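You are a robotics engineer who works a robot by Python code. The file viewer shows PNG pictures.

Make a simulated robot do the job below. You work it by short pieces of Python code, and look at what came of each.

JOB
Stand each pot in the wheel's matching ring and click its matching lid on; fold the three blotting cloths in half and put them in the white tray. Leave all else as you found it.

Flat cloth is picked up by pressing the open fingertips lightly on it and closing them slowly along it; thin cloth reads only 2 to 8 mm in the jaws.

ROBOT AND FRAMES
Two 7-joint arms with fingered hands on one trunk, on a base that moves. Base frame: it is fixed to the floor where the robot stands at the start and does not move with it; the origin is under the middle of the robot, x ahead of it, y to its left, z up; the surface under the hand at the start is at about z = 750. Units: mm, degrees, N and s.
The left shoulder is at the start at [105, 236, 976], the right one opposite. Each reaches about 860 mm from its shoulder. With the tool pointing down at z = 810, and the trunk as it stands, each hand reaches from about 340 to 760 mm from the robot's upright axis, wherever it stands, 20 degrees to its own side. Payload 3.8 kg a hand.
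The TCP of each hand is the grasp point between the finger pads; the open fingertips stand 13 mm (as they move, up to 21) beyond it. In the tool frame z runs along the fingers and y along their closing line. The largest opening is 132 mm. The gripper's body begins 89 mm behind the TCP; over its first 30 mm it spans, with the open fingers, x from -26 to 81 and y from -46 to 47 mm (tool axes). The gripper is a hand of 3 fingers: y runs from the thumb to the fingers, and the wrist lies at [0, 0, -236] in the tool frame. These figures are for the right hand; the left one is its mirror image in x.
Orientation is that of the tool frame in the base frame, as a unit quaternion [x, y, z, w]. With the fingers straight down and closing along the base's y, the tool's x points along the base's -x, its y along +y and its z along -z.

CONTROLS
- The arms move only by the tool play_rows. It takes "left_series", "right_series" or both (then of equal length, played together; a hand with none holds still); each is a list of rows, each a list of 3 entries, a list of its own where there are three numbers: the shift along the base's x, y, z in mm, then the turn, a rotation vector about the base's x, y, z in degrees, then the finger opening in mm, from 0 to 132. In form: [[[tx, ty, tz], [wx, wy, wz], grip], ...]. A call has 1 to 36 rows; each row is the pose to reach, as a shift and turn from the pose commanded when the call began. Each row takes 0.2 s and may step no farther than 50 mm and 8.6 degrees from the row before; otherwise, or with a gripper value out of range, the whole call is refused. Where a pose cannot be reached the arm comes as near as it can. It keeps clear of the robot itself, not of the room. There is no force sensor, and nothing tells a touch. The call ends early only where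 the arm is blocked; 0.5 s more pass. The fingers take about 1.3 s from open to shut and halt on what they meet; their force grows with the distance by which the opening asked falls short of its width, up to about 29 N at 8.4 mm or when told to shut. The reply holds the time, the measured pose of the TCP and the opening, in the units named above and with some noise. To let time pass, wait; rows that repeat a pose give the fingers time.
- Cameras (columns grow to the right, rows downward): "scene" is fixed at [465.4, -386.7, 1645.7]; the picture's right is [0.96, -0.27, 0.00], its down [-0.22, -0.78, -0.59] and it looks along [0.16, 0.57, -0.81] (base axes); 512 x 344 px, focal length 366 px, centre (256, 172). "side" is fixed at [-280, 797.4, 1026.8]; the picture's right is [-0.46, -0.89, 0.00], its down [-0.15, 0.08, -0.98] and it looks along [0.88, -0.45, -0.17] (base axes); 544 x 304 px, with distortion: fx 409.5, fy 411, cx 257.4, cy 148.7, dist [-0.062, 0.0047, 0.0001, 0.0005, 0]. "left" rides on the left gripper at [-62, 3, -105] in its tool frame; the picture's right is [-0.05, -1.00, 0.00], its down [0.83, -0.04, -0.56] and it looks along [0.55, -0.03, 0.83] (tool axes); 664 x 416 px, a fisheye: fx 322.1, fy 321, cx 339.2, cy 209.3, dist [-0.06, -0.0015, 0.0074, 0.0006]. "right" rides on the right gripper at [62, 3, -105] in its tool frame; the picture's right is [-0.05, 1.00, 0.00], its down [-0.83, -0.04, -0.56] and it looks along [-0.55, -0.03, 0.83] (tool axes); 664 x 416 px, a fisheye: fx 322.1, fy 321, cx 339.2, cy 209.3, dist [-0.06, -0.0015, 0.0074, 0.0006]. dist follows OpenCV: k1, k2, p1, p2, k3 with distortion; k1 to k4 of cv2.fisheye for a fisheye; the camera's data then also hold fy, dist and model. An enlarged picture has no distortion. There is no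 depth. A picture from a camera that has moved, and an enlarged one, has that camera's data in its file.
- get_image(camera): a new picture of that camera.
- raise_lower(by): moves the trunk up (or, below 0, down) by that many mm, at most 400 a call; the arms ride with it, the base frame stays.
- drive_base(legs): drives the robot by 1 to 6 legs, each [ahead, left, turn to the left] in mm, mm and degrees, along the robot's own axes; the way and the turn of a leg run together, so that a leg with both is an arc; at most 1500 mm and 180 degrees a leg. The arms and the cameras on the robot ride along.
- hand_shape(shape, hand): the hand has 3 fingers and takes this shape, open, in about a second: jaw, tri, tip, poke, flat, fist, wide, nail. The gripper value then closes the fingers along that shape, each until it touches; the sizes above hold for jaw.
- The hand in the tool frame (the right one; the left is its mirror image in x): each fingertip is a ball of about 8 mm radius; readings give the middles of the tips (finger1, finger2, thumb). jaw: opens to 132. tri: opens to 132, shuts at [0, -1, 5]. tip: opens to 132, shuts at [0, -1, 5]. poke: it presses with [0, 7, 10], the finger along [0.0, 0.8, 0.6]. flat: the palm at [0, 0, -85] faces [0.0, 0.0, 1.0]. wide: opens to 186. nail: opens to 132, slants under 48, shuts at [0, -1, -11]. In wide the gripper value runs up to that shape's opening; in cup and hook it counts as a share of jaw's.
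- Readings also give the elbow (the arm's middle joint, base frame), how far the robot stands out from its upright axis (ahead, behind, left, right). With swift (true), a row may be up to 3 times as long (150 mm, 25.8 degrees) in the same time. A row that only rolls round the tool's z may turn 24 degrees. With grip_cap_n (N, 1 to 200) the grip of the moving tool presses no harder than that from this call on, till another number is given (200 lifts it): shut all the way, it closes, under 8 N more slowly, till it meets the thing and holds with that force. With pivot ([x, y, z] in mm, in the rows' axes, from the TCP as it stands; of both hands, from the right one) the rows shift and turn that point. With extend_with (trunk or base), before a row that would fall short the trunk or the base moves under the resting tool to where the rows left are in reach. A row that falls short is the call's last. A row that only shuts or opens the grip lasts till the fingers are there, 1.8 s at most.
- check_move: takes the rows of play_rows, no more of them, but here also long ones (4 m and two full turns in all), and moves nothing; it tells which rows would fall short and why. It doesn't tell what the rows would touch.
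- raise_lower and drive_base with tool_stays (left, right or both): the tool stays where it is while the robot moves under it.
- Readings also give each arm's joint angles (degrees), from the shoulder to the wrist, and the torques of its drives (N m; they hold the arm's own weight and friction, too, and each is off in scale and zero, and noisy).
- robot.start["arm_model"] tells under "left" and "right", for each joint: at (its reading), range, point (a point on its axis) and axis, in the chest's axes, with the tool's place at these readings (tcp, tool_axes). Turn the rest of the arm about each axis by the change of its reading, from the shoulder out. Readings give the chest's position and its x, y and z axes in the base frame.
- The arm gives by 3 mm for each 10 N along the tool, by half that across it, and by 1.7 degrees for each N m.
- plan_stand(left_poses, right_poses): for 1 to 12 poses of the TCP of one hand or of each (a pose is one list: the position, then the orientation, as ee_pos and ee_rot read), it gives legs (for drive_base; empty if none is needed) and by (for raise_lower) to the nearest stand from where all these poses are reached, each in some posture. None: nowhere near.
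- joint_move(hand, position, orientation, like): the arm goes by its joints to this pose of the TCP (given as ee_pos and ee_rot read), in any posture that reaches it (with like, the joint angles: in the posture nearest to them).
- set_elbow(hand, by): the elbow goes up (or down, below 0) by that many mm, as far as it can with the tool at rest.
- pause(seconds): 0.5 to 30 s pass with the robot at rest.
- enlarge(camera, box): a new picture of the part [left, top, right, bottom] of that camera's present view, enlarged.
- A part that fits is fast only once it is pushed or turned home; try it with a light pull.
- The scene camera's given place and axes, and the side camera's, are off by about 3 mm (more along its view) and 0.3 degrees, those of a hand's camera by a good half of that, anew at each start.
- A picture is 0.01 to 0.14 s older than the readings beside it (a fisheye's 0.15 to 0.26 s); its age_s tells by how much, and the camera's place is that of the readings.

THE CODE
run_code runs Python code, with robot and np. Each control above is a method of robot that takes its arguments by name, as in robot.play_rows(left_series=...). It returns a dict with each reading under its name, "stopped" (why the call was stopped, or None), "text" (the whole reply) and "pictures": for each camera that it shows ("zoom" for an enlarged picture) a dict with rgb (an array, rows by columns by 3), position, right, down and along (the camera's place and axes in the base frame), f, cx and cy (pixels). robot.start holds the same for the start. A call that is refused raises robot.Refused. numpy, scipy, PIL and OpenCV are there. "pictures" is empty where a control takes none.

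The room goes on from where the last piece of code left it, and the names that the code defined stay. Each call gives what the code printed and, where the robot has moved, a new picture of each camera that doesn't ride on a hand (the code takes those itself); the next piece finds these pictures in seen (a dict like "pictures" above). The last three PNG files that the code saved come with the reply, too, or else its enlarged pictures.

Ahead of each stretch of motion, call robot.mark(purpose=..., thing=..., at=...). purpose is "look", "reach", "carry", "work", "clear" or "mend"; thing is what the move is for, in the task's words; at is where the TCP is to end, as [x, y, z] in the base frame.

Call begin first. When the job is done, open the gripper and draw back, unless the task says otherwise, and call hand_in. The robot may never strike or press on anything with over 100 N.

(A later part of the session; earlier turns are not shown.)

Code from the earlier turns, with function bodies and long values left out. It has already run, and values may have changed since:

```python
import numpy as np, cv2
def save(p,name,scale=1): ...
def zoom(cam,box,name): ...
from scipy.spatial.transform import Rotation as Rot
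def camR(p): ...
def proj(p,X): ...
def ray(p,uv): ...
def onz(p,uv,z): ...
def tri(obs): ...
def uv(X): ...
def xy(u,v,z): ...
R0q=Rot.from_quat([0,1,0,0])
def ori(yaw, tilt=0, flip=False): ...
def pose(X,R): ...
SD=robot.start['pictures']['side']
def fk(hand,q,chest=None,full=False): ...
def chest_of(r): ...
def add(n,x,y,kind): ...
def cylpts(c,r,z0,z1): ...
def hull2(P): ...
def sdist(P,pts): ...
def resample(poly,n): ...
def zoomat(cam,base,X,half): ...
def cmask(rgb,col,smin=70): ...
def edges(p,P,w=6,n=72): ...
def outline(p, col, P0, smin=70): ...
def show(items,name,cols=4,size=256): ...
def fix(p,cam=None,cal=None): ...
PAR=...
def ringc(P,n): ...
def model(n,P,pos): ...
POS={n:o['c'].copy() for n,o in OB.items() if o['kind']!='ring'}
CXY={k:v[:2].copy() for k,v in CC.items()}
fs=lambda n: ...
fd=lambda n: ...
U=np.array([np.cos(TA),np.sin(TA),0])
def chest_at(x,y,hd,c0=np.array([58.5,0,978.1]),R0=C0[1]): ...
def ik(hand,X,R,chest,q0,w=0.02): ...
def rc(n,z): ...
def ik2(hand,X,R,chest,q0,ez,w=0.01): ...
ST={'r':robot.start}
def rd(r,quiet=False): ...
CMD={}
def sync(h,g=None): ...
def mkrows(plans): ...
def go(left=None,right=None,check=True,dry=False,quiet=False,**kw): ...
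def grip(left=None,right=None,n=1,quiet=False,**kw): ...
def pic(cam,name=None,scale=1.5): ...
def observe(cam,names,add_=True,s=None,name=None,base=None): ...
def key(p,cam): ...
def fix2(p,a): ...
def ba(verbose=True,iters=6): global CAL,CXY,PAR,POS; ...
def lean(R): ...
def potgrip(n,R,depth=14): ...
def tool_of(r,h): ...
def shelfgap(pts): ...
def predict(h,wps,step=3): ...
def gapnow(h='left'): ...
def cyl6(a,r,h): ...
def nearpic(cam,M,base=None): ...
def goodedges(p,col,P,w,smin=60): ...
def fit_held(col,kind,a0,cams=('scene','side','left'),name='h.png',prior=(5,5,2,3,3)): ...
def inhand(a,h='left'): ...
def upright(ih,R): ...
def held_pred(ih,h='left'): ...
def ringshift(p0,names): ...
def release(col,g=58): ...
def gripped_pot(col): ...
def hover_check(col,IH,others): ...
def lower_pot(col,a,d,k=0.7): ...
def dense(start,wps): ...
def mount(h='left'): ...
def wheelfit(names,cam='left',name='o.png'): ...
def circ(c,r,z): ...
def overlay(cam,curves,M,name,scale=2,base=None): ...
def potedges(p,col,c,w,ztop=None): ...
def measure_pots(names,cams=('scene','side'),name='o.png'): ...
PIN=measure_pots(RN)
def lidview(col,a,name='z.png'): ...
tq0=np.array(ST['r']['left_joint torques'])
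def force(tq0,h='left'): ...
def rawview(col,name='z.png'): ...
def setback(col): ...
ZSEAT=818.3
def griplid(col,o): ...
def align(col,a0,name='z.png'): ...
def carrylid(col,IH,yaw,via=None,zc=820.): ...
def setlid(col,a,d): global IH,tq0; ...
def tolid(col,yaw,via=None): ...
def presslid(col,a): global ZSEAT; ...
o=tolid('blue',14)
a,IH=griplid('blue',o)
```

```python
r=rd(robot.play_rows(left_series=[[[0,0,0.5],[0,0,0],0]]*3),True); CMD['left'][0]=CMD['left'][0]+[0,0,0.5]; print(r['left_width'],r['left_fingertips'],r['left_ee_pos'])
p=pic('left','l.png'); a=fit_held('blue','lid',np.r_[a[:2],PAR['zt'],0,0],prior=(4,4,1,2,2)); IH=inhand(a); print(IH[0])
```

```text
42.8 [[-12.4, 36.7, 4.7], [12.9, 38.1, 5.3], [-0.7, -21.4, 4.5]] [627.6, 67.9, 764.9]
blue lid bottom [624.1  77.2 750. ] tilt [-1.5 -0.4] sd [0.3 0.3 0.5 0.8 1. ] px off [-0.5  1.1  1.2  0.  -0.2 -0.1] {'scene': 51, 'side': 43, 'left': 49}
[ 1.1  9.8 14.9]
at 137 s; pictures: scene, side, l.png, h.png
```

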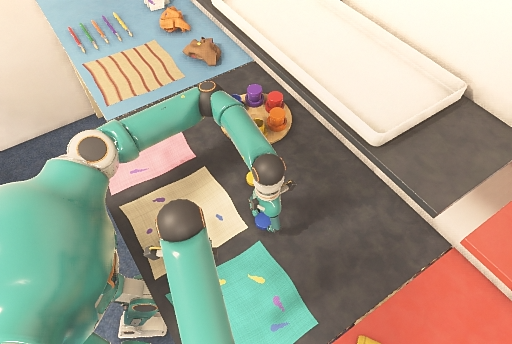

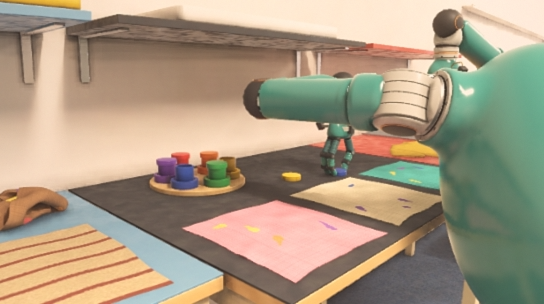

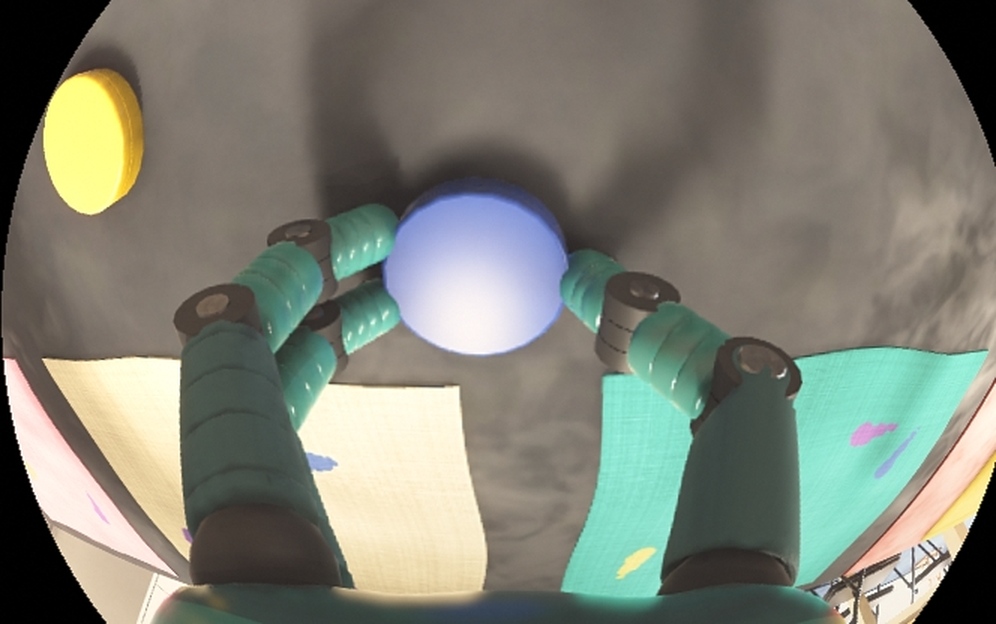

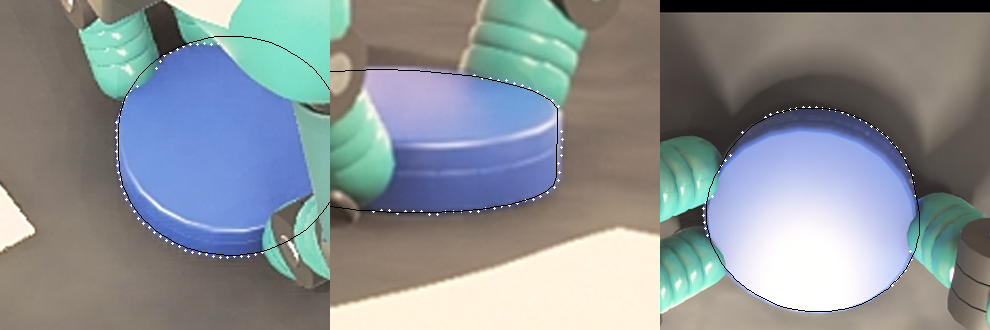

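```python
IH=(np.array([0.7,9.6,14.9]),IH[1])
a,d=carrylid('blue',IH,26,via=[xy(672,205,0),xy(705,297,0)],zc=821); print(ST['r']['left_fingertips'])
```

```text
t 141.5 stopped None base [82.4, 35.9, -16.2] chest [142.5, 15.5, 980.6]
  left [656.6, 508.2, 829.8] [-0.226, 0.974, 0.002, 0.0] w 42.6 q [88.7, 119.0, -65.0, 84.4, -68.4, 84.5, -56.6] elbow uv [ 499.4  382.4 1085.6]
  right [430.8, -101.5, 919.1] [0.138, 0.99, 0.0, 0.001] w 132.2 q [123.4, 43.8, -46.3, 117.8, 109.5, -113.9, 16.8] elbow uv [ 274.3 -479.  1023.9]
  err left [-0.1  1.6  0.4] [0.2 0.1 0.1]
shelf gap 11.5
width 42.6
blue lid [652.  516.  815.   -0.8  -0.8] pot [651.9 515. ] was [651.9 514.9] left shift [-0.8 -0.3 -0.1] sd [0.3 0.4 0.3 0.8 1.1 0.3 0.2] -> move [-0.13, -1.01]
[[-12.4, 36.7, 4.7], [12.9, 38.1, 5.3], [-0.7, -21.4, 4.5]]
at 142 s; pictures: scene, side, l.png, z.png
```

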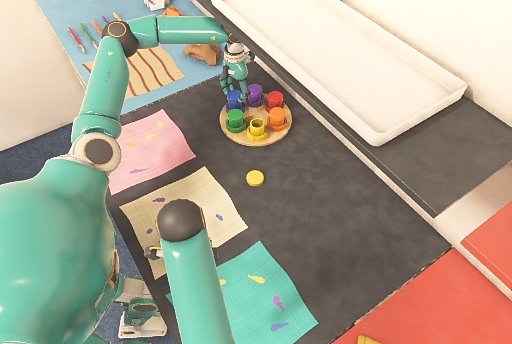

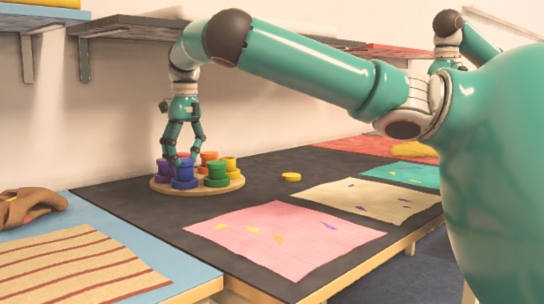

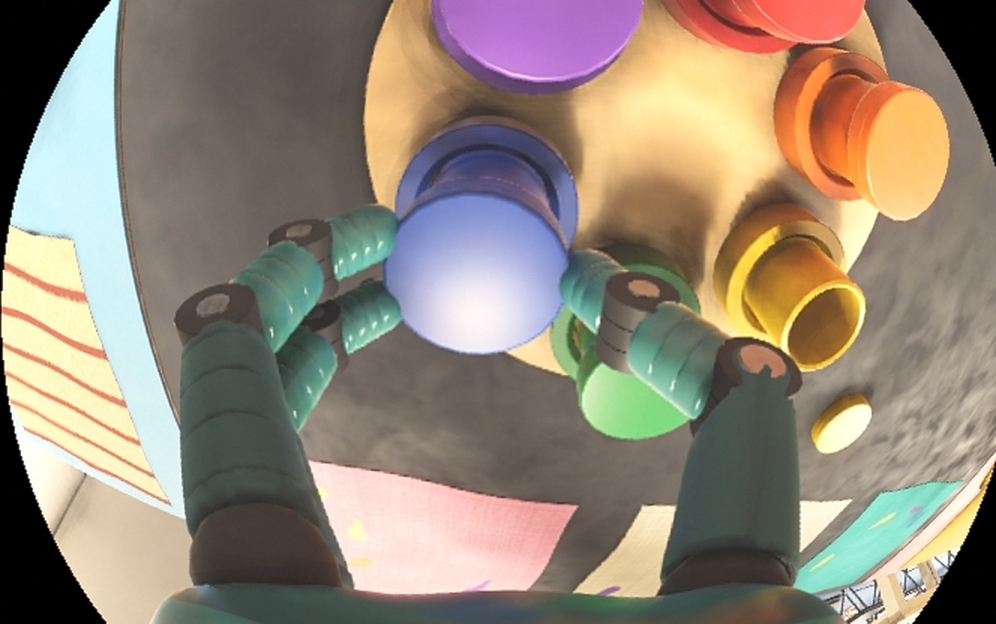

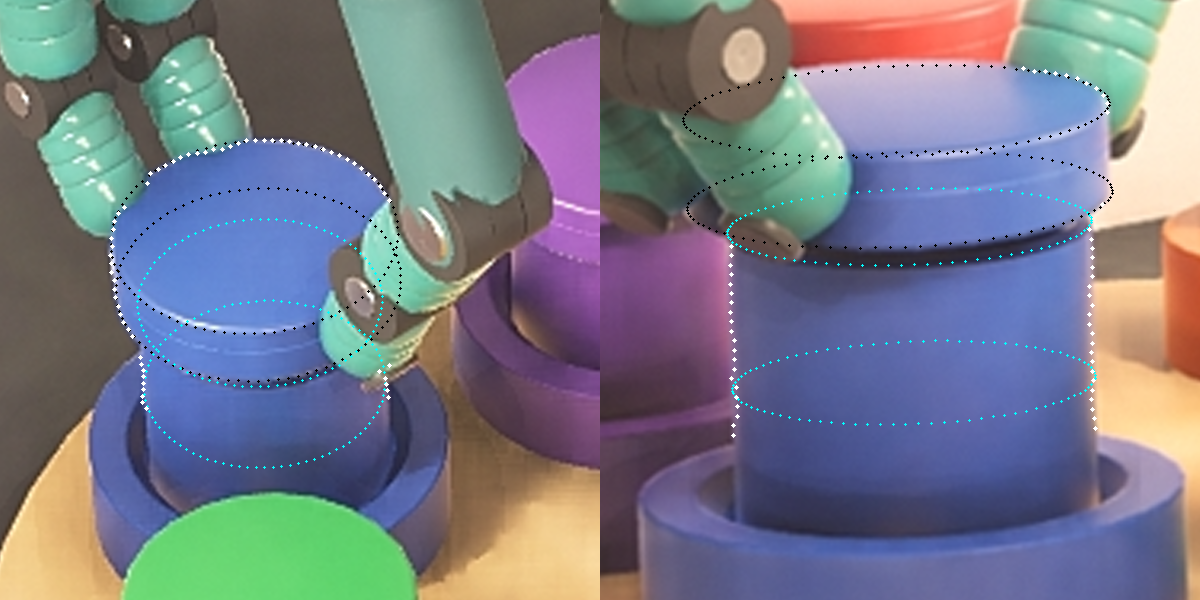

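```python
a,d=setlid('blue',a,[-0.1,-1.1])
if a[2]<807 and np.abs(a[3:]).max()<2.2: a=presslid('blue',a)
```

```text
err [-1.   0.3  0.2] force [-0.  -0.2 -2.1]
blue lid [651.8 514.2 805.7  -0.7  -0.7] pot [651.8 515. ] was [651.9 515. ] left shift [-1.  -0.4 -0.2] sd [0.3 0.3 0.3 0.8 1.  0.4 0.2] -> move [0.03, 0.8]
pressed: err [-0.4  0.2  8.8] force [  0.4  -1.1 -17.8]
blue lid [651.9 514.7 804.1  -0.5  -0.3] pot [651.9 515.1] was [651.8 515. ] left shift [-1.7 -0.7  0. ] sd [0.3 0.4 0.3 0.8 1.  0.6 0.3] -> move [-0.03, 0.39]
pulled to [656.4, 506.7, 830.8] force [ 0.7 -1.2  2.1]
shelf gap 10.7
blue lid bottom [652.4 514.4 816.2] tilt [-0.2 -1. ] sd [0.5 0.3 0.5 1.3 1. ] px off [-0.4  0.2 -1.   0.1  0.2  0.1] {'scene': 54, 'side': 19, 'left': 19}
at 146 s; pictures: scene, side, z0.png, z.png
```

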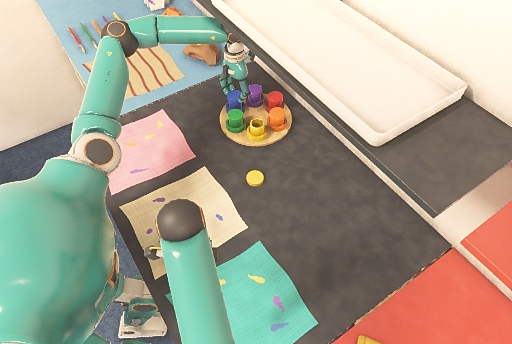

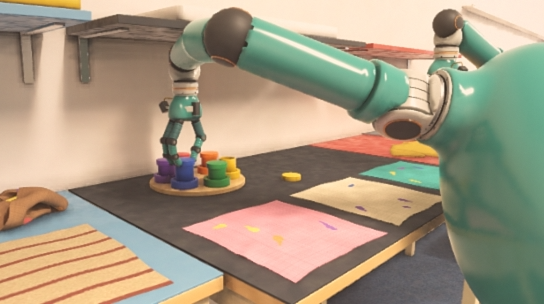

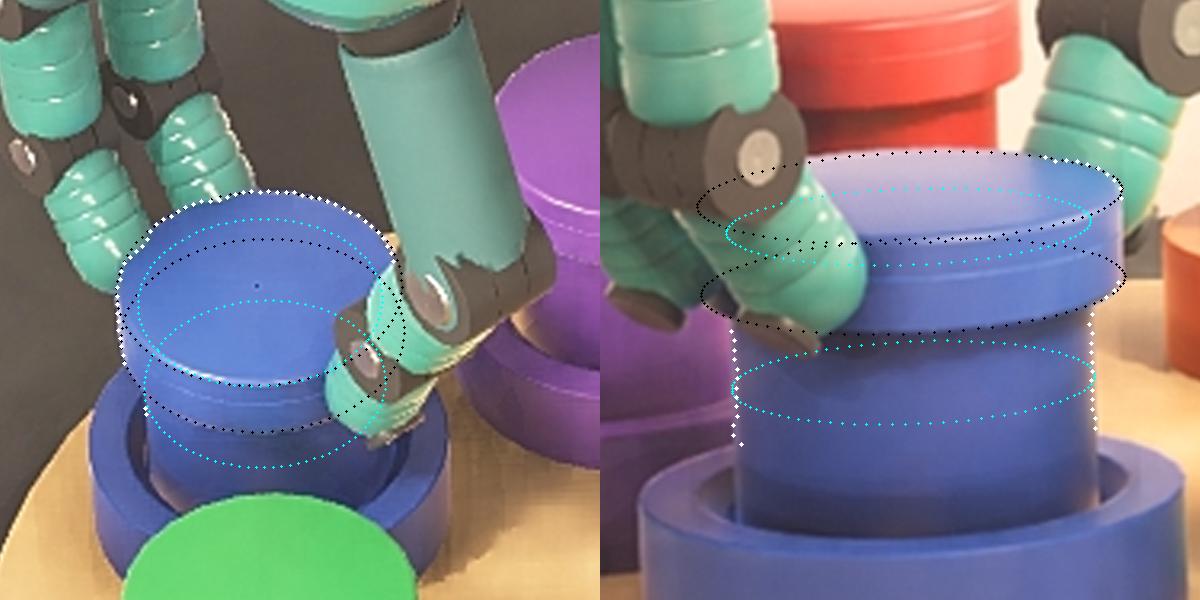

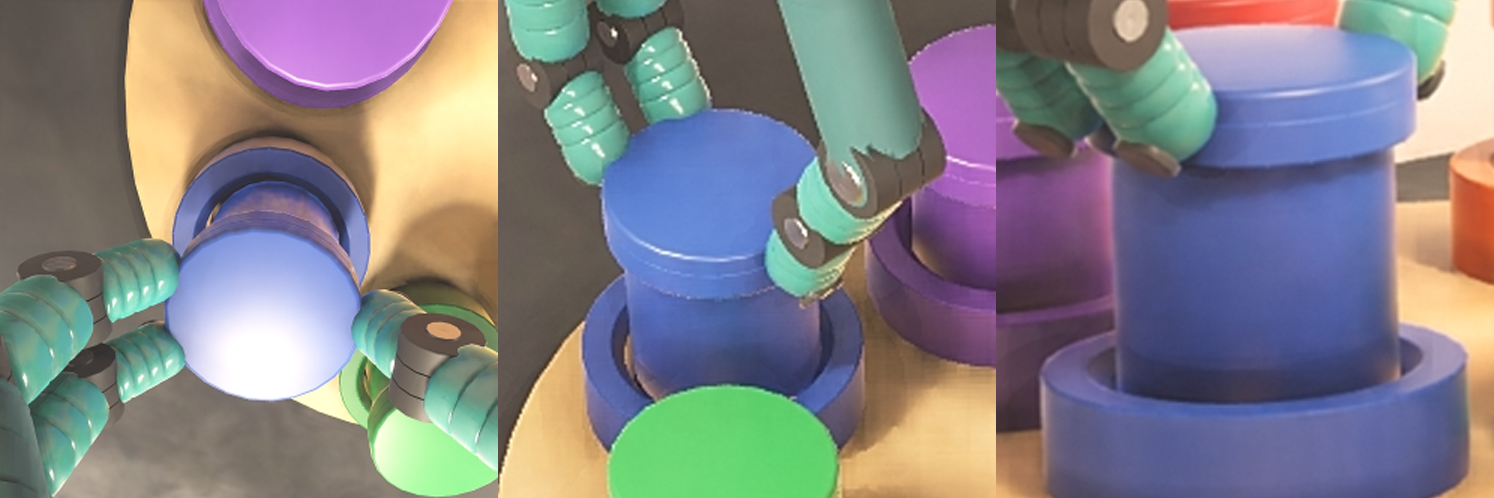

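```python
tp,_=tool_of(ST['r'],'left'); c=CMD['left'][0]
go(left=[(np.r_[c[:2],c[2]-(tp[2]-ZSEAT)-0.5],None,None,45)],quiet=True); print('set',ST['r']['left_ee_pos'])
release('blue lid',76); print(ST['r']['left_fingertips'])
c=CMD['left'][0].copy(); R=ori(10,0); X=np.r_[POS['yellow lid'],763.6]
robot.mark(purpose='reach',thing='yellow lid',at=X.tolist())
wps=[(np.r_[c[:2],834],None,None,90,4),(xy(700,225,837),None,None,200,35),(X+[-8,35,66],R,70,220,35),(X+[0,0,26],None,None,140,10),(X+[0,0,12],None,None,80)]
predict('left',wps,2); go(left=wps)
p=pic('left','l.png'); o=observe('left',['yellow lid'],name='o.png',base=p)
save(zoomat('side',SD,rc('green',790)+[40,20,0],58),'z.png',1.5)
```

```text
set [656.0, 505.4, 819.1]
[[-11.3, 47.5, 4.4], [11.9, 47.8, 4.8], [0.3, -47.0, 4.0]]
[779.7 280.6 818.6] [ 87. 119. -65.  85. -68.  82. -57.] 0.0 elbow [ 499.9  382.  1084.2] gap 21
[773.5 276.2 834.2] [ 88. 120. -64.  86. -68.  84. -55.] 0.0 elbow [ 495.1  384.  1088.2] gap 8
[725.9 243.  836. ] [ 88. 125. -63. 101. -67.  81. -46.] 0.0 elbow [ 469.8  393.8 1104.9] gap 12
[693.7 173.7 834.8] [ 90. 122. -58. 111. -69.  83. -35.] 0.0 elbow [ 485.9  387.2 1096. ] gap 25
[683.8  92.3 831.3] [ 94. 108. -53. 113. -74.  90. -27.] 0.0 elbow [ 540.1  354.4 1060.3] gap 34
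[677.3  34.4 810.2] [ 96.  97. -53. 113. -79.  92. -22.] 0.0 elbow [ 577.6  315.9 1030.7] gap 54
[675.8  16.1 781.2] [ 95.  93. -55. 113. -83.  90. -19.] 0.0 elbow [ 588.4  302.  1015.6] gap 80
[675.8  16.  775.6] [ 94.  93. -55. 113. -83.  89. -19.] 0.0 elbow [ 588.6  302.  1014. ] gap 85
t 150.9 stopped None base [82.4, 35.9, -16.2] chest [140.8, 17.3, 980.1]
  left [637.6, 221.2, 776.2] [-0.088, 0.996, -0.002, 0.002] w 69.7 q [95.6, 93.8, -56.8, 113.7, -82.7, 88.2, -18.9] elbow uv [ 588.8  303.3 1020.8]
  right [430.4, -102.1, 919.5] [0.138, 0.99, 0.0, 0.001] w 132.2 q [123.4, 43.8, -46.3, 117.8, 109.6, -113.9, 16.8] elbow uv [ 274.3 -479.  1023.9]
  err left [-0.9 -0.6  0.6] [-0.2 -0.2  0.1]
yellow lid shift [0.1 0.6] med 0.66 71
at 151 s; pictures: scene, side, l.png, o.png, z.png
```

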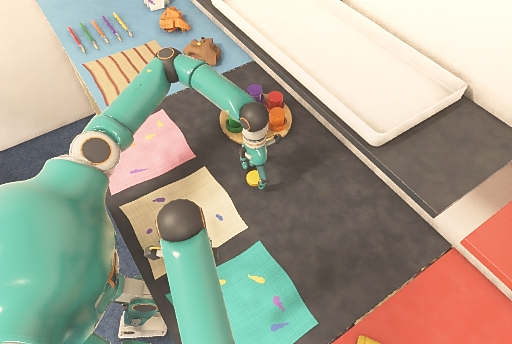

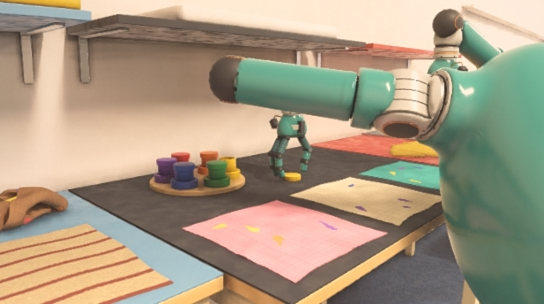

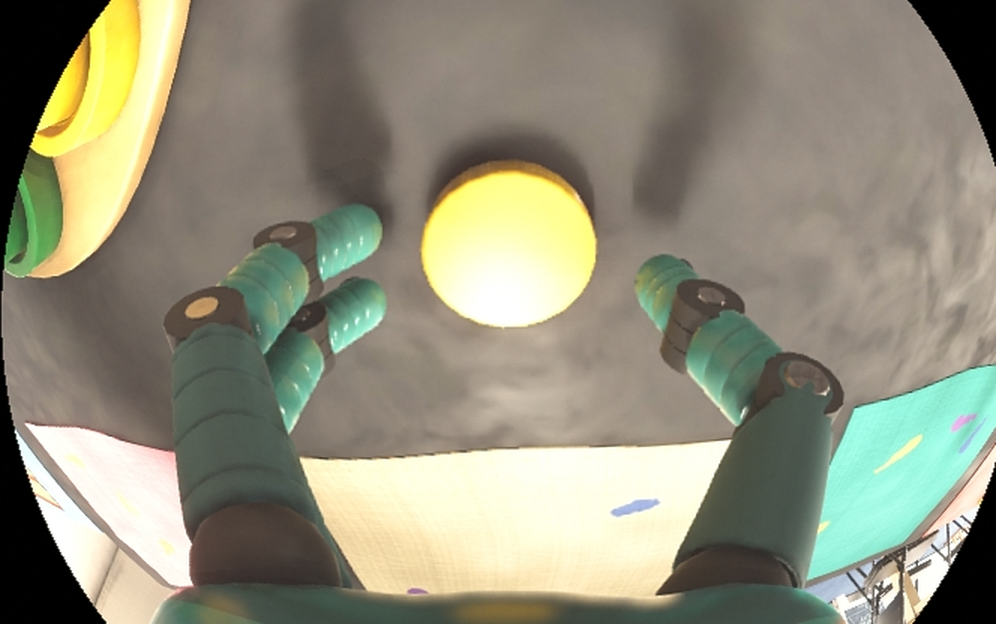

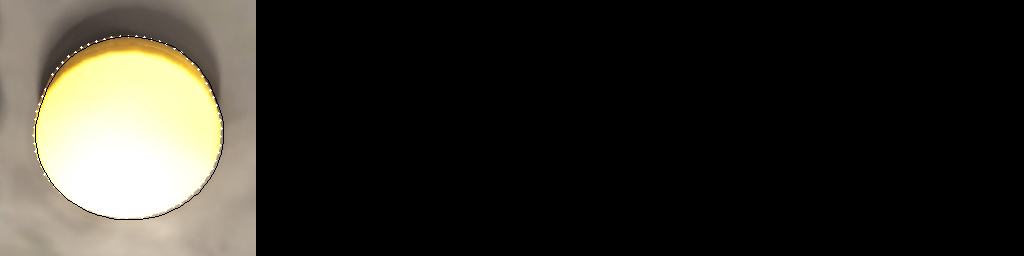

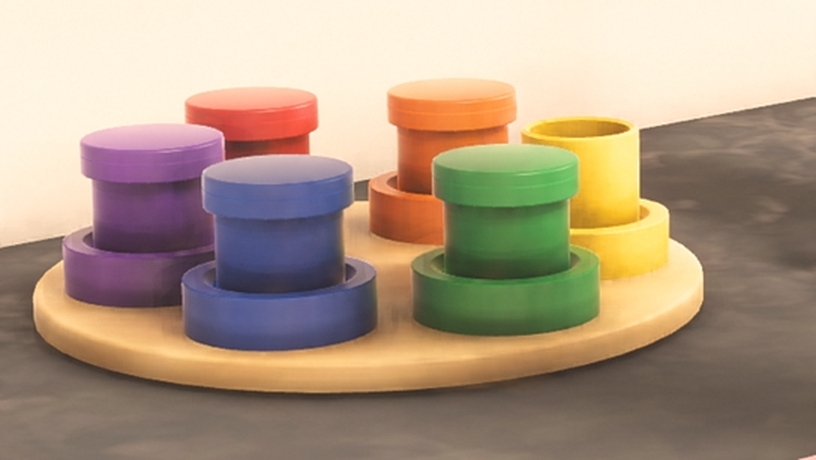

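```python
def griplid(col,o,z=764.6):
    tp,tR=tool_of(ST['r'],'left'); sh=o[0]['shift'] if o and np.linalg.norm(o[0]['shift'])<4 else np.zeros(2)
    tgt=np.r_[POS[col+' lid']+0.6*sh,z]-tR.apply([0,1.,0])
    go(left=[(CMD['left'][0]+tgt-tp,None,64,50)],quiet=True); print('down',ST['r']['left_ee_pos'])
    grip(left=0,grip_cap_n=200,quiet=True); print('t',ST['r']['time'],'width',ST['r']['left_width'],ST['r']['left_fingertips'],ST['r']['left_ee_pos'])
    p=pic('left','l.png'); a=fit_held(col,'lid',np.r_[POS[col+' lid']+tR.apply([0,1.5,0])[:2],PAR['zt'],0,0],prior=(4,4,1,2,2)); ih=inhand(a); print(ih[0]); return a,ih
a,IH=griplid('yellow',o,764.3)
assert ST['r']['left_width']<49
IH=(IH[0]*[1,0,1]+[0,2.2,0],IH[1]); PIN['yellow'][:2]=[691.6,385.6]
a,d=carrylid('yellow',IH,2,zc=820)
```

```text
down [638.4, 220.7, 764.4]
t 153.3 width 45.1 [[-12.1, 32.4, 4.4], [11.7, 33.3, 5.3], [0.3, -28.6, 4.3]] [638.4, 222.7, 765.0]
yellow lid bottom [637.9 225.  749.8] tilt [-0.1 -0.6] sd [0.3 0.3 0.4 0.5 0.4] px off [ 0.1 -0.  -0.6  0.   0.   0.1] {'scene': 59, 'side': 67, 'left': 62}
[ 0.2  2.4 15.2]
t 155.8 stopped None base [82.4, 35.9, -16.2] chest [140.9, 17.3, 980.1]
  left [692.0, 384.2, 829.8] [-0.017, 1.0, -0.001, -0.001] w 43.8 q [90.8, 106.0, -53.3, 91.0, -76.2, 91.8, -60.0] elbow uv [ 549.3  348.8 1050.1]
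  right [430.5, -102.1, 919.5] [0.138, 0.99, 0.0, 0.001] w 132.2 q [123.4, 43.8, -46.3, 117.8, 109.6, -113.9, 16.8] elbow uv [ 274.3 -479.  1023.9]
  err left [0.2 0.8 0.1] [-0.1  0.1 -0.1]
shelf gap 17.1
width 43.8
yellow lid [690.3 386.3 815.2  -0.1   0.2] pot [692.2 385.6] was [691.6 385.6] left shift [-0.3  0.6  0.4] sd [0.9 0.9 1.  1.4 1.5 0.3 0.2] -> move [1.99, -0.74]
at 156 s; pictures: scene, side, h.png, l.png, z.png
```

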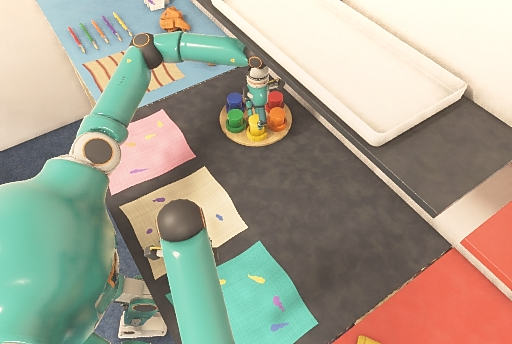

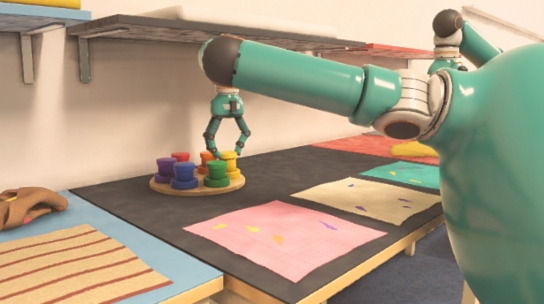

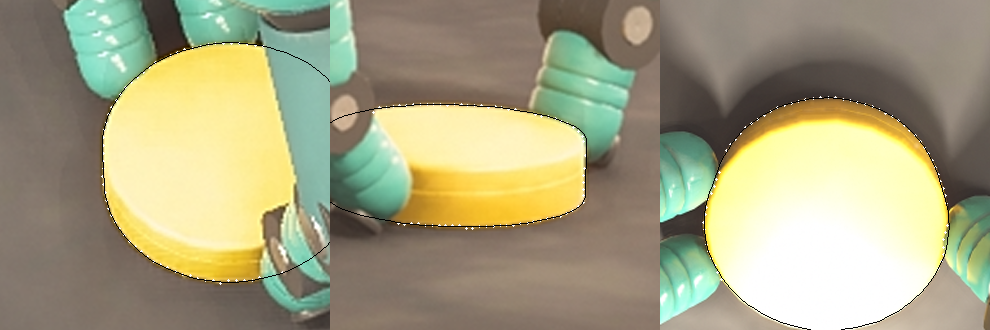

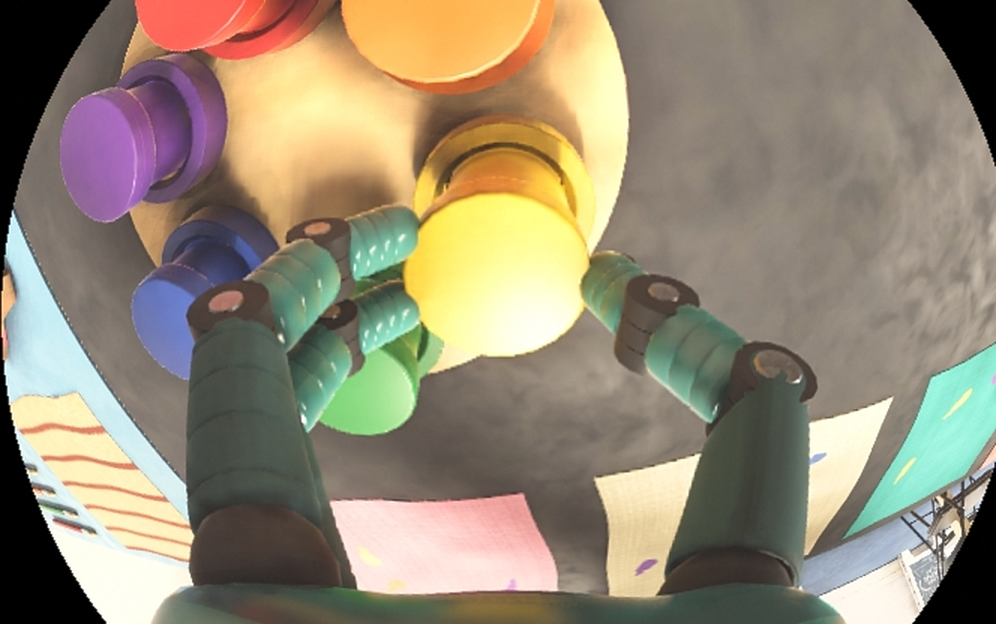

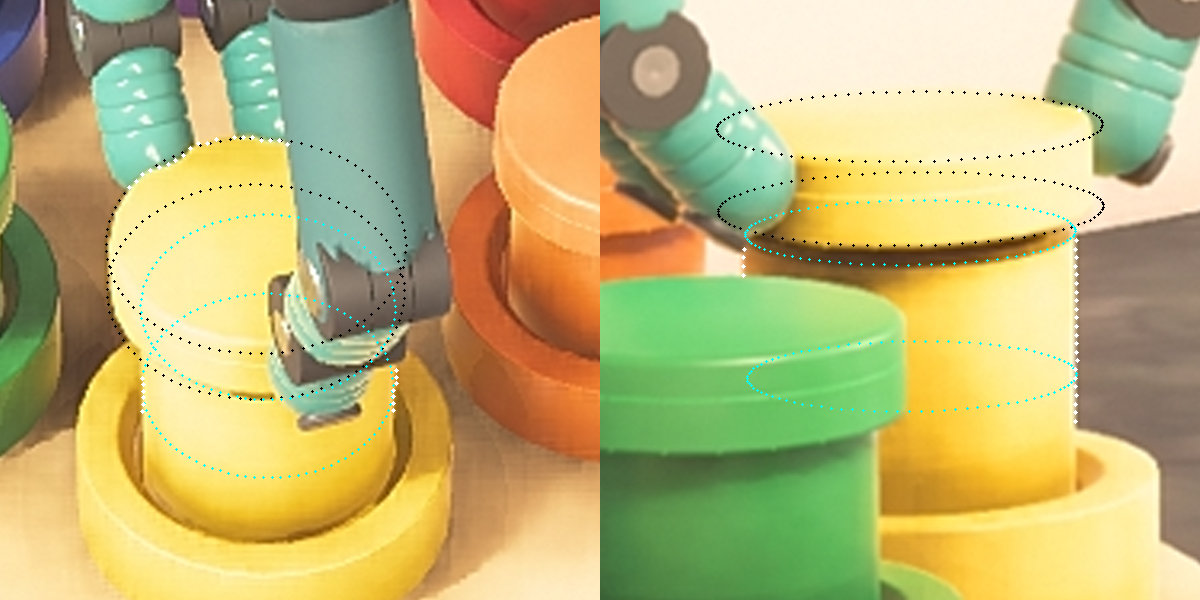

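```python
a[:2]=[691.3,387.2]
a,d=setlid('yellow',a,[0.8,-1.4])
```

```text
err [-0.2  0.1  0.1] force [-0.5 -0.6 -0.5]
yellow lid [690.8 384.7 805.5   0.   -0.1] pot [692.2 385.6] was [692.2 385.6] left shift [-0.4  0.2  0.1] sd [0.8 1.  1.1 1.4 1.5 0.6 0.3] -> move [1.44, 0.85]
at 157 s; pictures: scene, side, z.png
```

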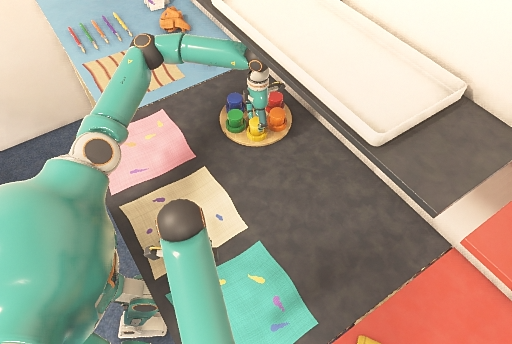

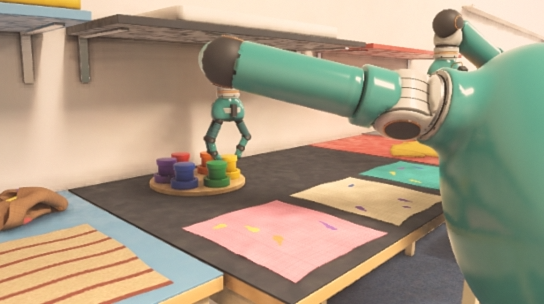

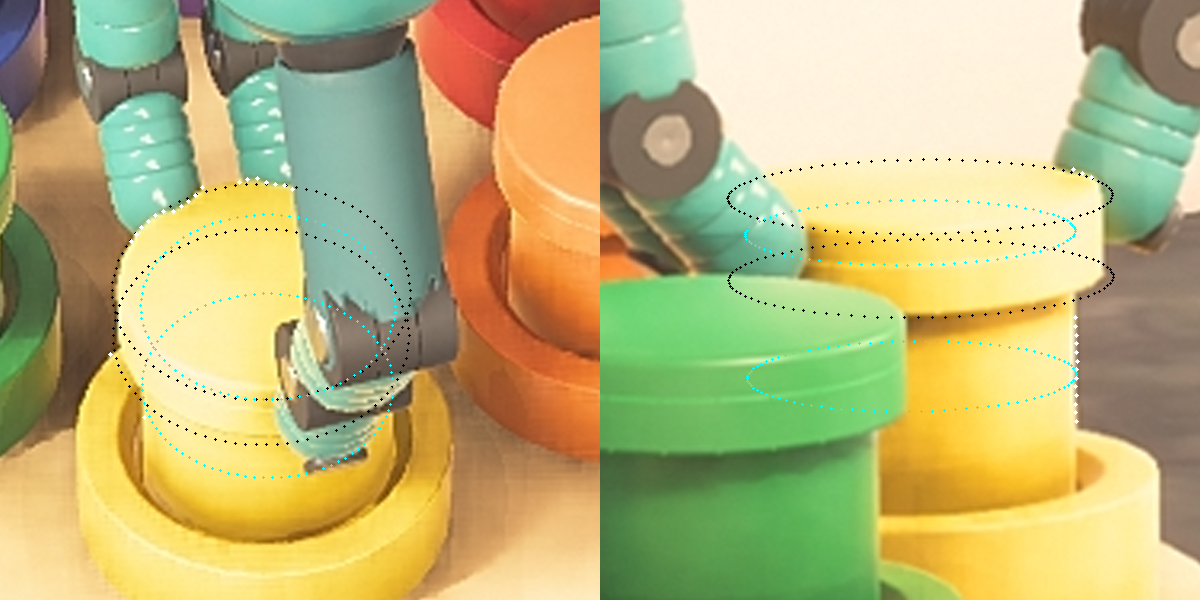

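```python
a=presslid('yellow',a)
```

```text
pressed: err [-0.1 -0.3  8.4] force [  0.3  -0.9 -17.1]
yellow lid [691.6 385.4 804.    0.2  -0.2] pot [692.3 385.6] was [692.2 385.6] left shift [-0.6 -0.1 -0.2] sd [0.8 1.  1.  1.4 1.5 0.5 0.3] -> move [0.7, 0.21]
pulled to [691.4, 379.9, 830.4] force [-0.7 -0.7  0.8]
shelf gap 16.1
yellow lid bottom [692.1 384.4 815.7] tilt [-0.5 -0.4] sd [0.5 0.3 0.5 0.7 0.8] px off [-0.9 -0.5 -1.6 -0.4  0.3 -0. ] {'scene': 31, 'side': 48, 'left': 16}
at 159 s; pictures: scene, side, z0.png, z.png
```

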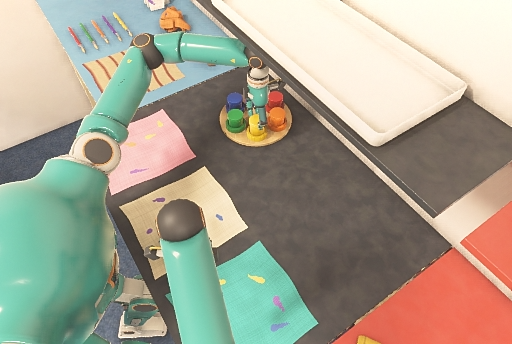

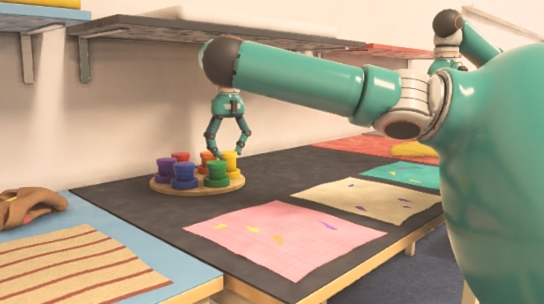

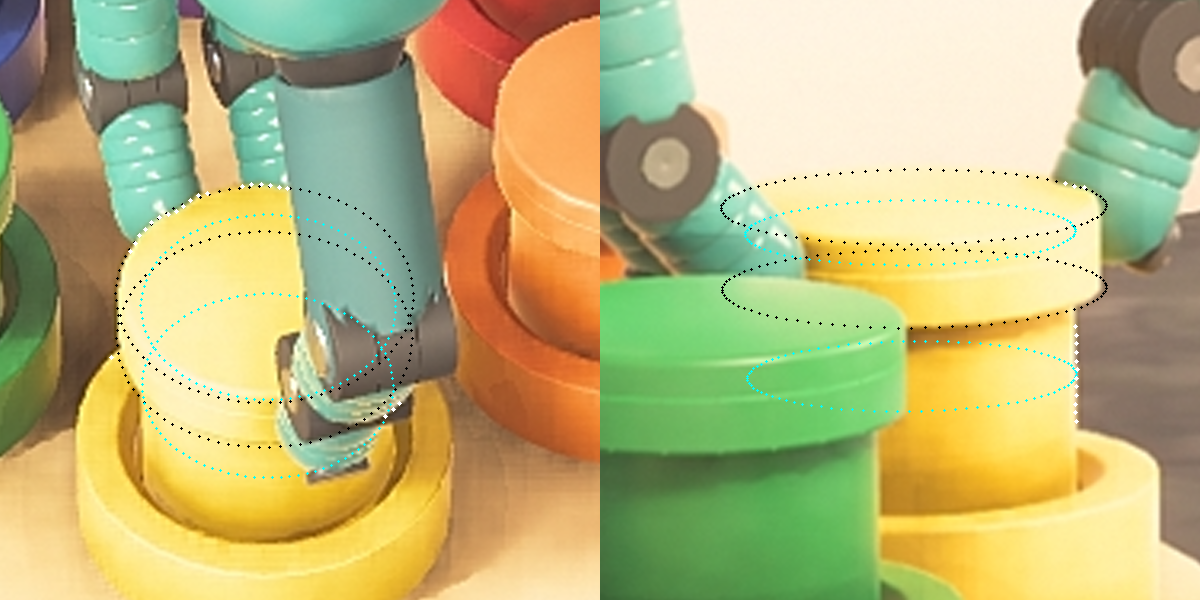

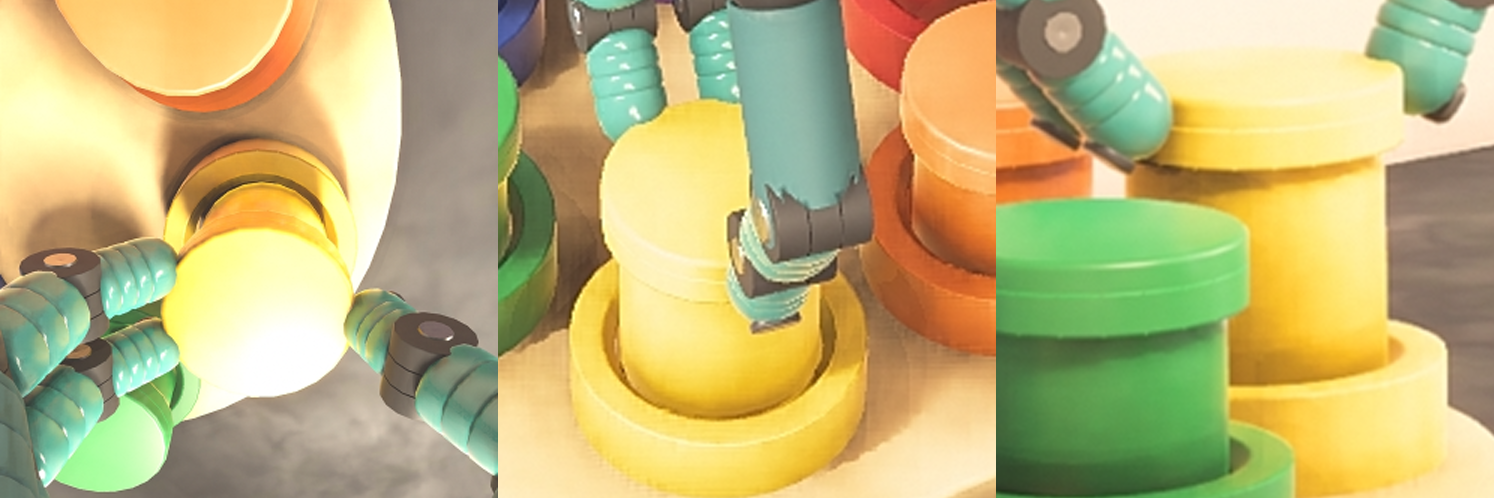

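```python
setback('yellow')
for k in CXY: print(k,uv(np.r_[CXY[k],750])[:2])
zoom('scene',[340,105,425,160],'zt3'); zoom('scene',[200,0,380,70],'zt4'); zoom('side',[105,0,215,45],'zt5');
```

```text
set [691.0, 381.0, 819.1] [-1.6 -1.   0.3]
p_fl [573.3 442.7]
p_fr [569.7 191.3]
p_nr [297.  198.4]
p_nl [300.9 449.3]
c_nl [301.4 149.1]
c_nr [ 297.7 -102.1]
c_fr [ 570.  -108.8]
c_fl [574.  142.1]
t_nl [ 301.6 -151.2]
t_nr [ 298.2 -401.9]
t_fr [ 571.  -409.3]
t_fl [ 573.8 -157.9]
zt3 {'position': [465.4, -386.7, 1645.7], 'right': [0.9626, -0.2709, 0.0], 'down': [-0.2185, -0.7767, -0.5908], 'along': [0.16, 0.5687, -0.8068], 'f': 2205.0, 'cx': -506.0, 'cy': 409.9, 'age_s': 0.033, 'rgb': (344, 512, 3)}
zt4 {'position': [465.4, -386.7, 1645.7], 'right': [0.9626, -0.2709, 0.0], 'down': [-0.2185, -0.7767, -0.5908], 'along': [0.16, 0.5687, -0.8068], 'f': 1041.2, 'cx': 159.3, 'cy': 489.2, 'age_s': 0.033, 'rgb': (344, 512, 3)}
zt5 {'position': [-280.0, 797.4, 1026.8], 'right': [-0.459, -0.8884, 0.0], 'down': [-0.1539, 0.0795, -0.9849], 'along': [0.875, -0.4521, -0.1733], 'f': 1980.6, 'cx': 750.2, 'cy': 769.2, 'age_s': 0.032, 'rgb': (307, 544, 3)}
at 161 s; pictures: scene, side, zt3.png, zt4.png, zt5.png
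```

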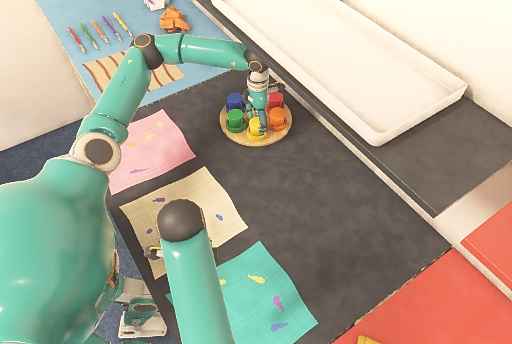

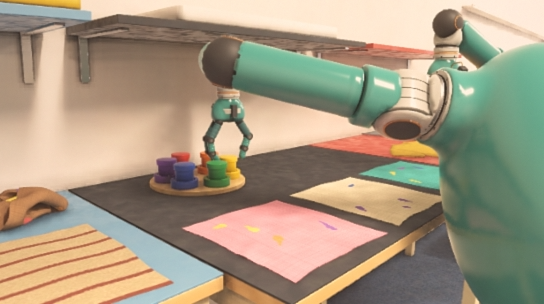

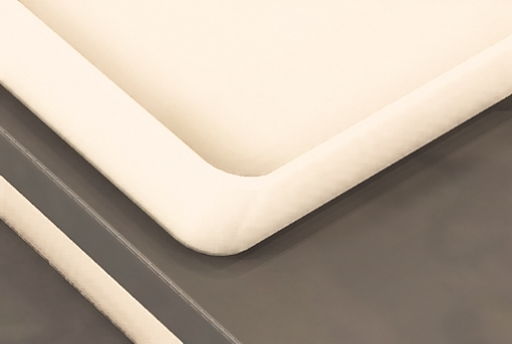

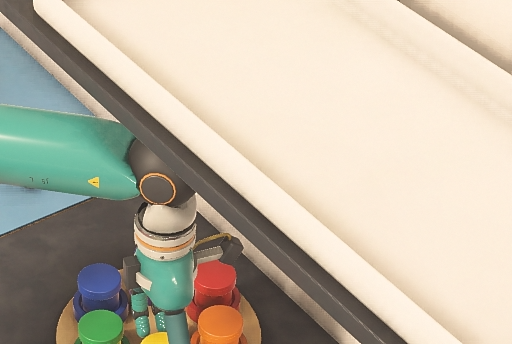

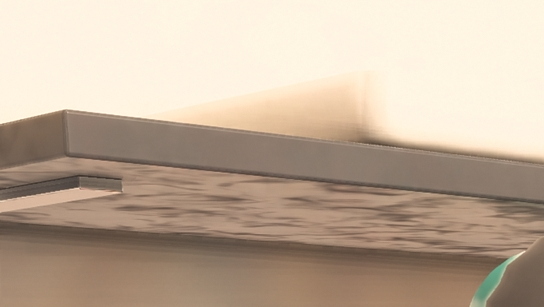

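```python
print('base',uv(onz(fs('zt3'),[(0,88),(185,245),(215,255),(250,246),(511,95)],1139)),uv(onz(fs('zsb'),[(273,178),(0,338)],1139)),uv(onz(fs('zt4'),[(34,12),(45,22),(407,343)],1139)))
for uu in (735,745,755):
    d=ray(fd('zt5'),[(368,70),(365,138),(170,110)]); o=fd('zt5')['position']; t=(uu-o@U)/(d@U); print(uu,uv(o+d*t[:,None]))
for z in (1165,1170,1175):
    print(z,'rim',uv(onz(fs('zt3'),[(20,0),(215,165),(252,177),(290,165),(511,40)],z)),uv(onz(fs('zsb'),[(143,0),(293,97),(305,118)],z)),uv(onz(fs('zt4'),[(52,0),(462,343),(400,0)],z)))
```

```text
base [[ 739.9 -185.  1139. ]
 [ 742.2 -266.2 1139. ]
 [ 747.  -274.2 1139. ]
 [ 758.4 -277.5 1139. ]
 [ 874.2 -278.1 1139. ]] [[ 979.6 -277.5 1139. ]
 [ 807.6 -277.4 1139. ]] [[ 739.6  313.8 1139. ]
 [ 739.4  293.4 1139. ]
 [ 741.2 -192.4 1139. ]]
735 [[ 735.   323.3 1171.6]
 [ 735.   325.9 1142.9]
 [ 735.   419.5 1144.7]]
745 [[ 745.   316.4 1173.6]
 [ 745.   319.1 1144.5]
 [ 745.   413.9 1146.3]]
755 [[ 755.   309.5 1175.6]
 [ 755.   312.2 1146.1]
 [ 755.   408.3 1147.9]]
1165 rim [[ 749.7 -176.  1165. ]
 [ 750.4 -261.1 1165. ]
 [ 756.1 -270.6 1165. ]
 [ 768.9 -273.4 1165. ]
 [ 864.6 -274.  1165. ]] [[ 995.6 -178.6 1165. ]
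 [ 996.3 -260.9 1165. ]
 [ 989.  -272.7 1165. ]] [[ 741.3  280.  1165. ]
 [ 749.3 -228.4 1165. ]
 [ 996.9  110.4 1165. ]]
1170 rim [[ 745.3 -179.5 1170. ]
 [ 746.  -263.7 1170. ]
 [ 751.6 -273.1 1170. ]
 [ 764.3 -275.9 1170. ]
 [ 859.  -276.5 1170. ]] [[ 988.6 -182.1 1170. ]
 [ 989.3 -263.5 1170. ]
 [ 982.1 -275.2 1170. ]] [[ 737.   271.8 1170. ]
 [ 744.8 -231.3 1170. ]
 [ 990.   104.  1170. ]]
1175 rim [[ 740.9 -183.  1175. ]
 [ 741.6 -266.3 1175. ]
 [ 747.1 -275.6 1175. ]
 [ 759.7 -278.4 1175. ]
 [ 853.4 -279.  1175. ]] [[ 981.6 -185.6 1175. ]
 [ 982.3 -266.2 1175. ]
 [ 975.2 -277.7 1175. ]] [[ 732.7  263.5 1175. ]
 [ 740.4 -234.3 1175. ]
 [ 983.    97.5 1175. ]]
at 161 s; pictures: none, as the robot has not moved
```

```python
def orc(yaw,t=0): return Rot.from_euler('z',yaw,degrees=True)*Rot.from_euler('y',-t,degrees=True)*Rot.from_euler('z',90,degrees=True)*R0q
def rel(x,y,z):
    bx,by,hd=ST['r']['robot x, y, heading']; return np.r_[bx,by,0]+Rot.from_euler('z',hd,degrees=True).apply([x,y,z])
sync('right'); hd=ST['r']['robot x, y, heading'][2]; c=CMD['left'][0].copy()
wl=[(np.r_[c[:2],836],None,None,90,5),(xy(680,90,845),ori(25,0),None,200,40),(rel(390,125,865),orc(hd),46,200)]
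wr=[(rel(390,-125,865),orc(hd),46,200)]
predict('left',wl,3); predict('right',wr,4)
go(left=wl,right=wr,dry=True)
```

```text
[776.2 152.  818.8] [ 89. 106. -53.  92. -77.  90. -59.] 0.0 elbow [ 550.2  347.6 1048. ] gap 28
[755.  138.3 838. ] [ 91. 107. -52.  96. -76.  92. -50.] 0.0 elbow [ 545.5  350.7 1054.6] gap 10
[675.4  83.7 845.5] [ 94. 107. -49. 114. -73.  93. -12.] 0.0 elbow [ 543.6  351.2 1059.3] gap 30
[596.5   7.3 853.5] [102.  95. -47. 126. -72.  98.  31.] 0.0 elbow [ 585.5  301.5 1037.1] gap 100
[517.8 -70.6 861.4] [114.  76. -52. 129. -71. 102.  74.] 0.0 elbow [ 624.7  199.7 1027.8] gap 89
[ 483.5 -104.6  864.9] [119.  67. -55. 128. -71. 102.  91.] 0.0 elbow [ 629.5  147.  1032. ] gap 82
[ 482.7 -105.5  865. ] [119.  67. -55. 128. -71. 102.  92.] 0.0 elbow [ 629.5  145.7 1032.2] gap 82
[ 379.5 -228.6  919. ] [ 123.   44.  -46.  118.  110. -114.   17.] 0.0 elbow [ 274.9 -477.2 1026.1] gap 314
[ 371.5 -247.   907.2] [ 119.   46.  -44.  121.  109. -115.   -4.] 0.0 elbow [ 262.5 -491.  1009.2] gap 322
[ 360.5 -272.2  891. ] [ 115.   51.  -42.  124.  107. -115.  -34.] 0.0 elbow [ 239.2 -510.6  993.4] gap 333
[ 349.5 -297.4  874.8] [ 110.   55.  -40.  127.  106. -115.  -64.] 0.0 elbow [ 213.1 -527.8  977.9] gap 344
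[ 342.9 -312.5  865.1] [ 107.   58.  -39.  128.  105. -115.  -83.] 0.0 elbow [ 196.2 -536.7  968.8] gap 351
[ 342.9 -312.7  865. ] [ 107.   58.  -39.  128.  105. -115.  -83.] 0.0 elbow [ 196.  -536.8  968.7] gap 351
17 rows: every row is in reach
left fingertips at the last pose, as now bent (base frame): [[457.0, 69.0, 860.0], [451.0, 46.0, 860.0], [529.0, 36.0, 861.0]]
right fingertips at the last pose, as now bent (base frame): [[348.0, -184.0, 860.0], [354.0, -161.0, 860.0], [494.0, -214.0, 861.0]]
at 161 s; pictures: scene, side
```

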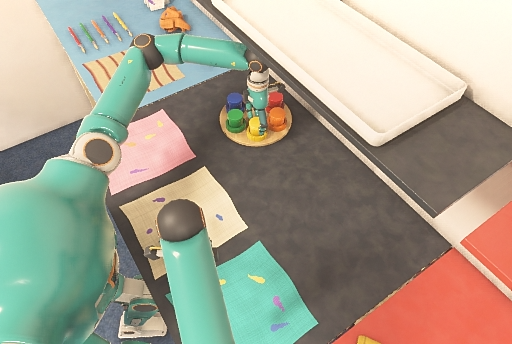

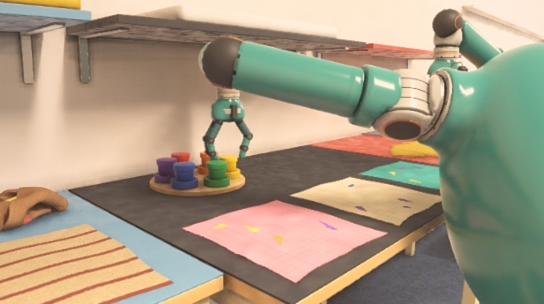

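```python
cc=uv(np.r_[(CXY['c_nl']+CXY['c_nr']+CXY['c_fl']+CXY['c_fr'])/4,0])
robot.mark(purpose='reach',thing='cream blotting cloth',at=xy(cc[0],cc[1]+98,765).tolist())
wl=[(np.r_[c[:2],835],None,None,90,5),(xy(680,90,837),ori(25,0),None,200,40),(rel(390,125,865),orc(hd),46,200)]
go(left=wl,right=wr)
r=rd(robot.raise_lower(by=200,tool_stays='both')); print(r['chest axes'],r['trunk travel left (down, up)'],r['stands out'])
```

```text
t 164.6 stopped None base [82.4, 35.9, -16.2] chest [141.8, 17.1, 979.8]
  left [491.1, 46.9, 865.2] [-0.6, 0.8, 0.0, 0.001] w 46.5 q [120.4, 66.9, -56.7, 128.5, -71.0, 100.9, 91.7] elbow uv [ 627.1  144.1 1036.6]
  right [421.5, -193.6, 866.0] [-0.6, 0.8, 0.001, 0.001] w 45.4 q [118.4, 66.2, -54.0, 128.4, 108.9, -102.5, -87.2] elbow uv [ 172.1 -546.2 1029.1]
  err left [-0.7 -0.2  0.2] [ 0.1 -0.1 -0.1]
  err right [-0.5 -0.7  1. ] [ 0.2 -0.  -0.1]
t 168.2 stopped None base [82.5, 35.9, -16.2] chest [74.3, 36.1, 1179.4]
  left [490.3, 45.9, 864.5] [-0.6, 0.8, 0.001, 0.0] w 46.3 q [82.7, 52.9, -81.4, 114.7, -98.7, 78.0, 79.4] elbow uv [ 573.   171.7 1169. ]
  right [420.8, -193.2, 864.9] [-0.6, 0.8, 0.002, -0.001] w 45.8 q [80.9, 53.0, -79.1, 114.8, 80.8, -79.6, -100.3] elbow uv [ 118.9 -500.2 1159.9]
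[[0.9508, -0.2706, -0.1512], [0.2737, 0.9618, 0.0], [0.1454, -0.0414, 0.9885]] [-476.0, 6.0] [456.0, 280.0, 471.0, 473.0]
at 168 s; pictures: scene, side
```

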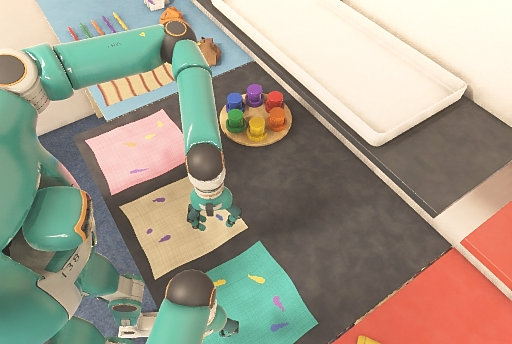

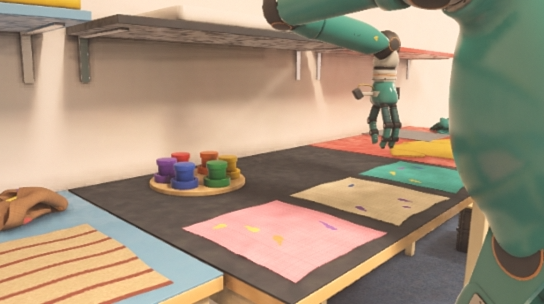

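```python
zoom('scene',[0,160,200,344],'zl'); zoom('side',[404,60,544,304],'zl2')
pl=pic('left','l.png')
```

```text
zl {'position': [465.4, -386.7, 1645.7], 'right': [0.9626, -0.2709, 0.0], 'down': [-0.2185, -0.7767, -0.5908], 'along': [0.16, 0.5687, -0.8068], 'f': 684.4, 'cx': 478.6, 'cy': 22.4, 'age_s': 0.034, 'rgb': (344, 512, 3)}
zl2 {'position': [-280.0, 797.4, 1026.8], 'right': [-0.459, -0.8884, 0.0], 'down': [-0.1539, 0.0795, -0.9849], 'along': [0.875, -0.4521, -0.1733], 'f': 498.2, 'cx': 177.8, 'cy': 111.1, 'age_s': 0.033, 'rgb': (307, 544, 3)}
at 168 s; pictures: zl.png, zl2.png, l.png
```

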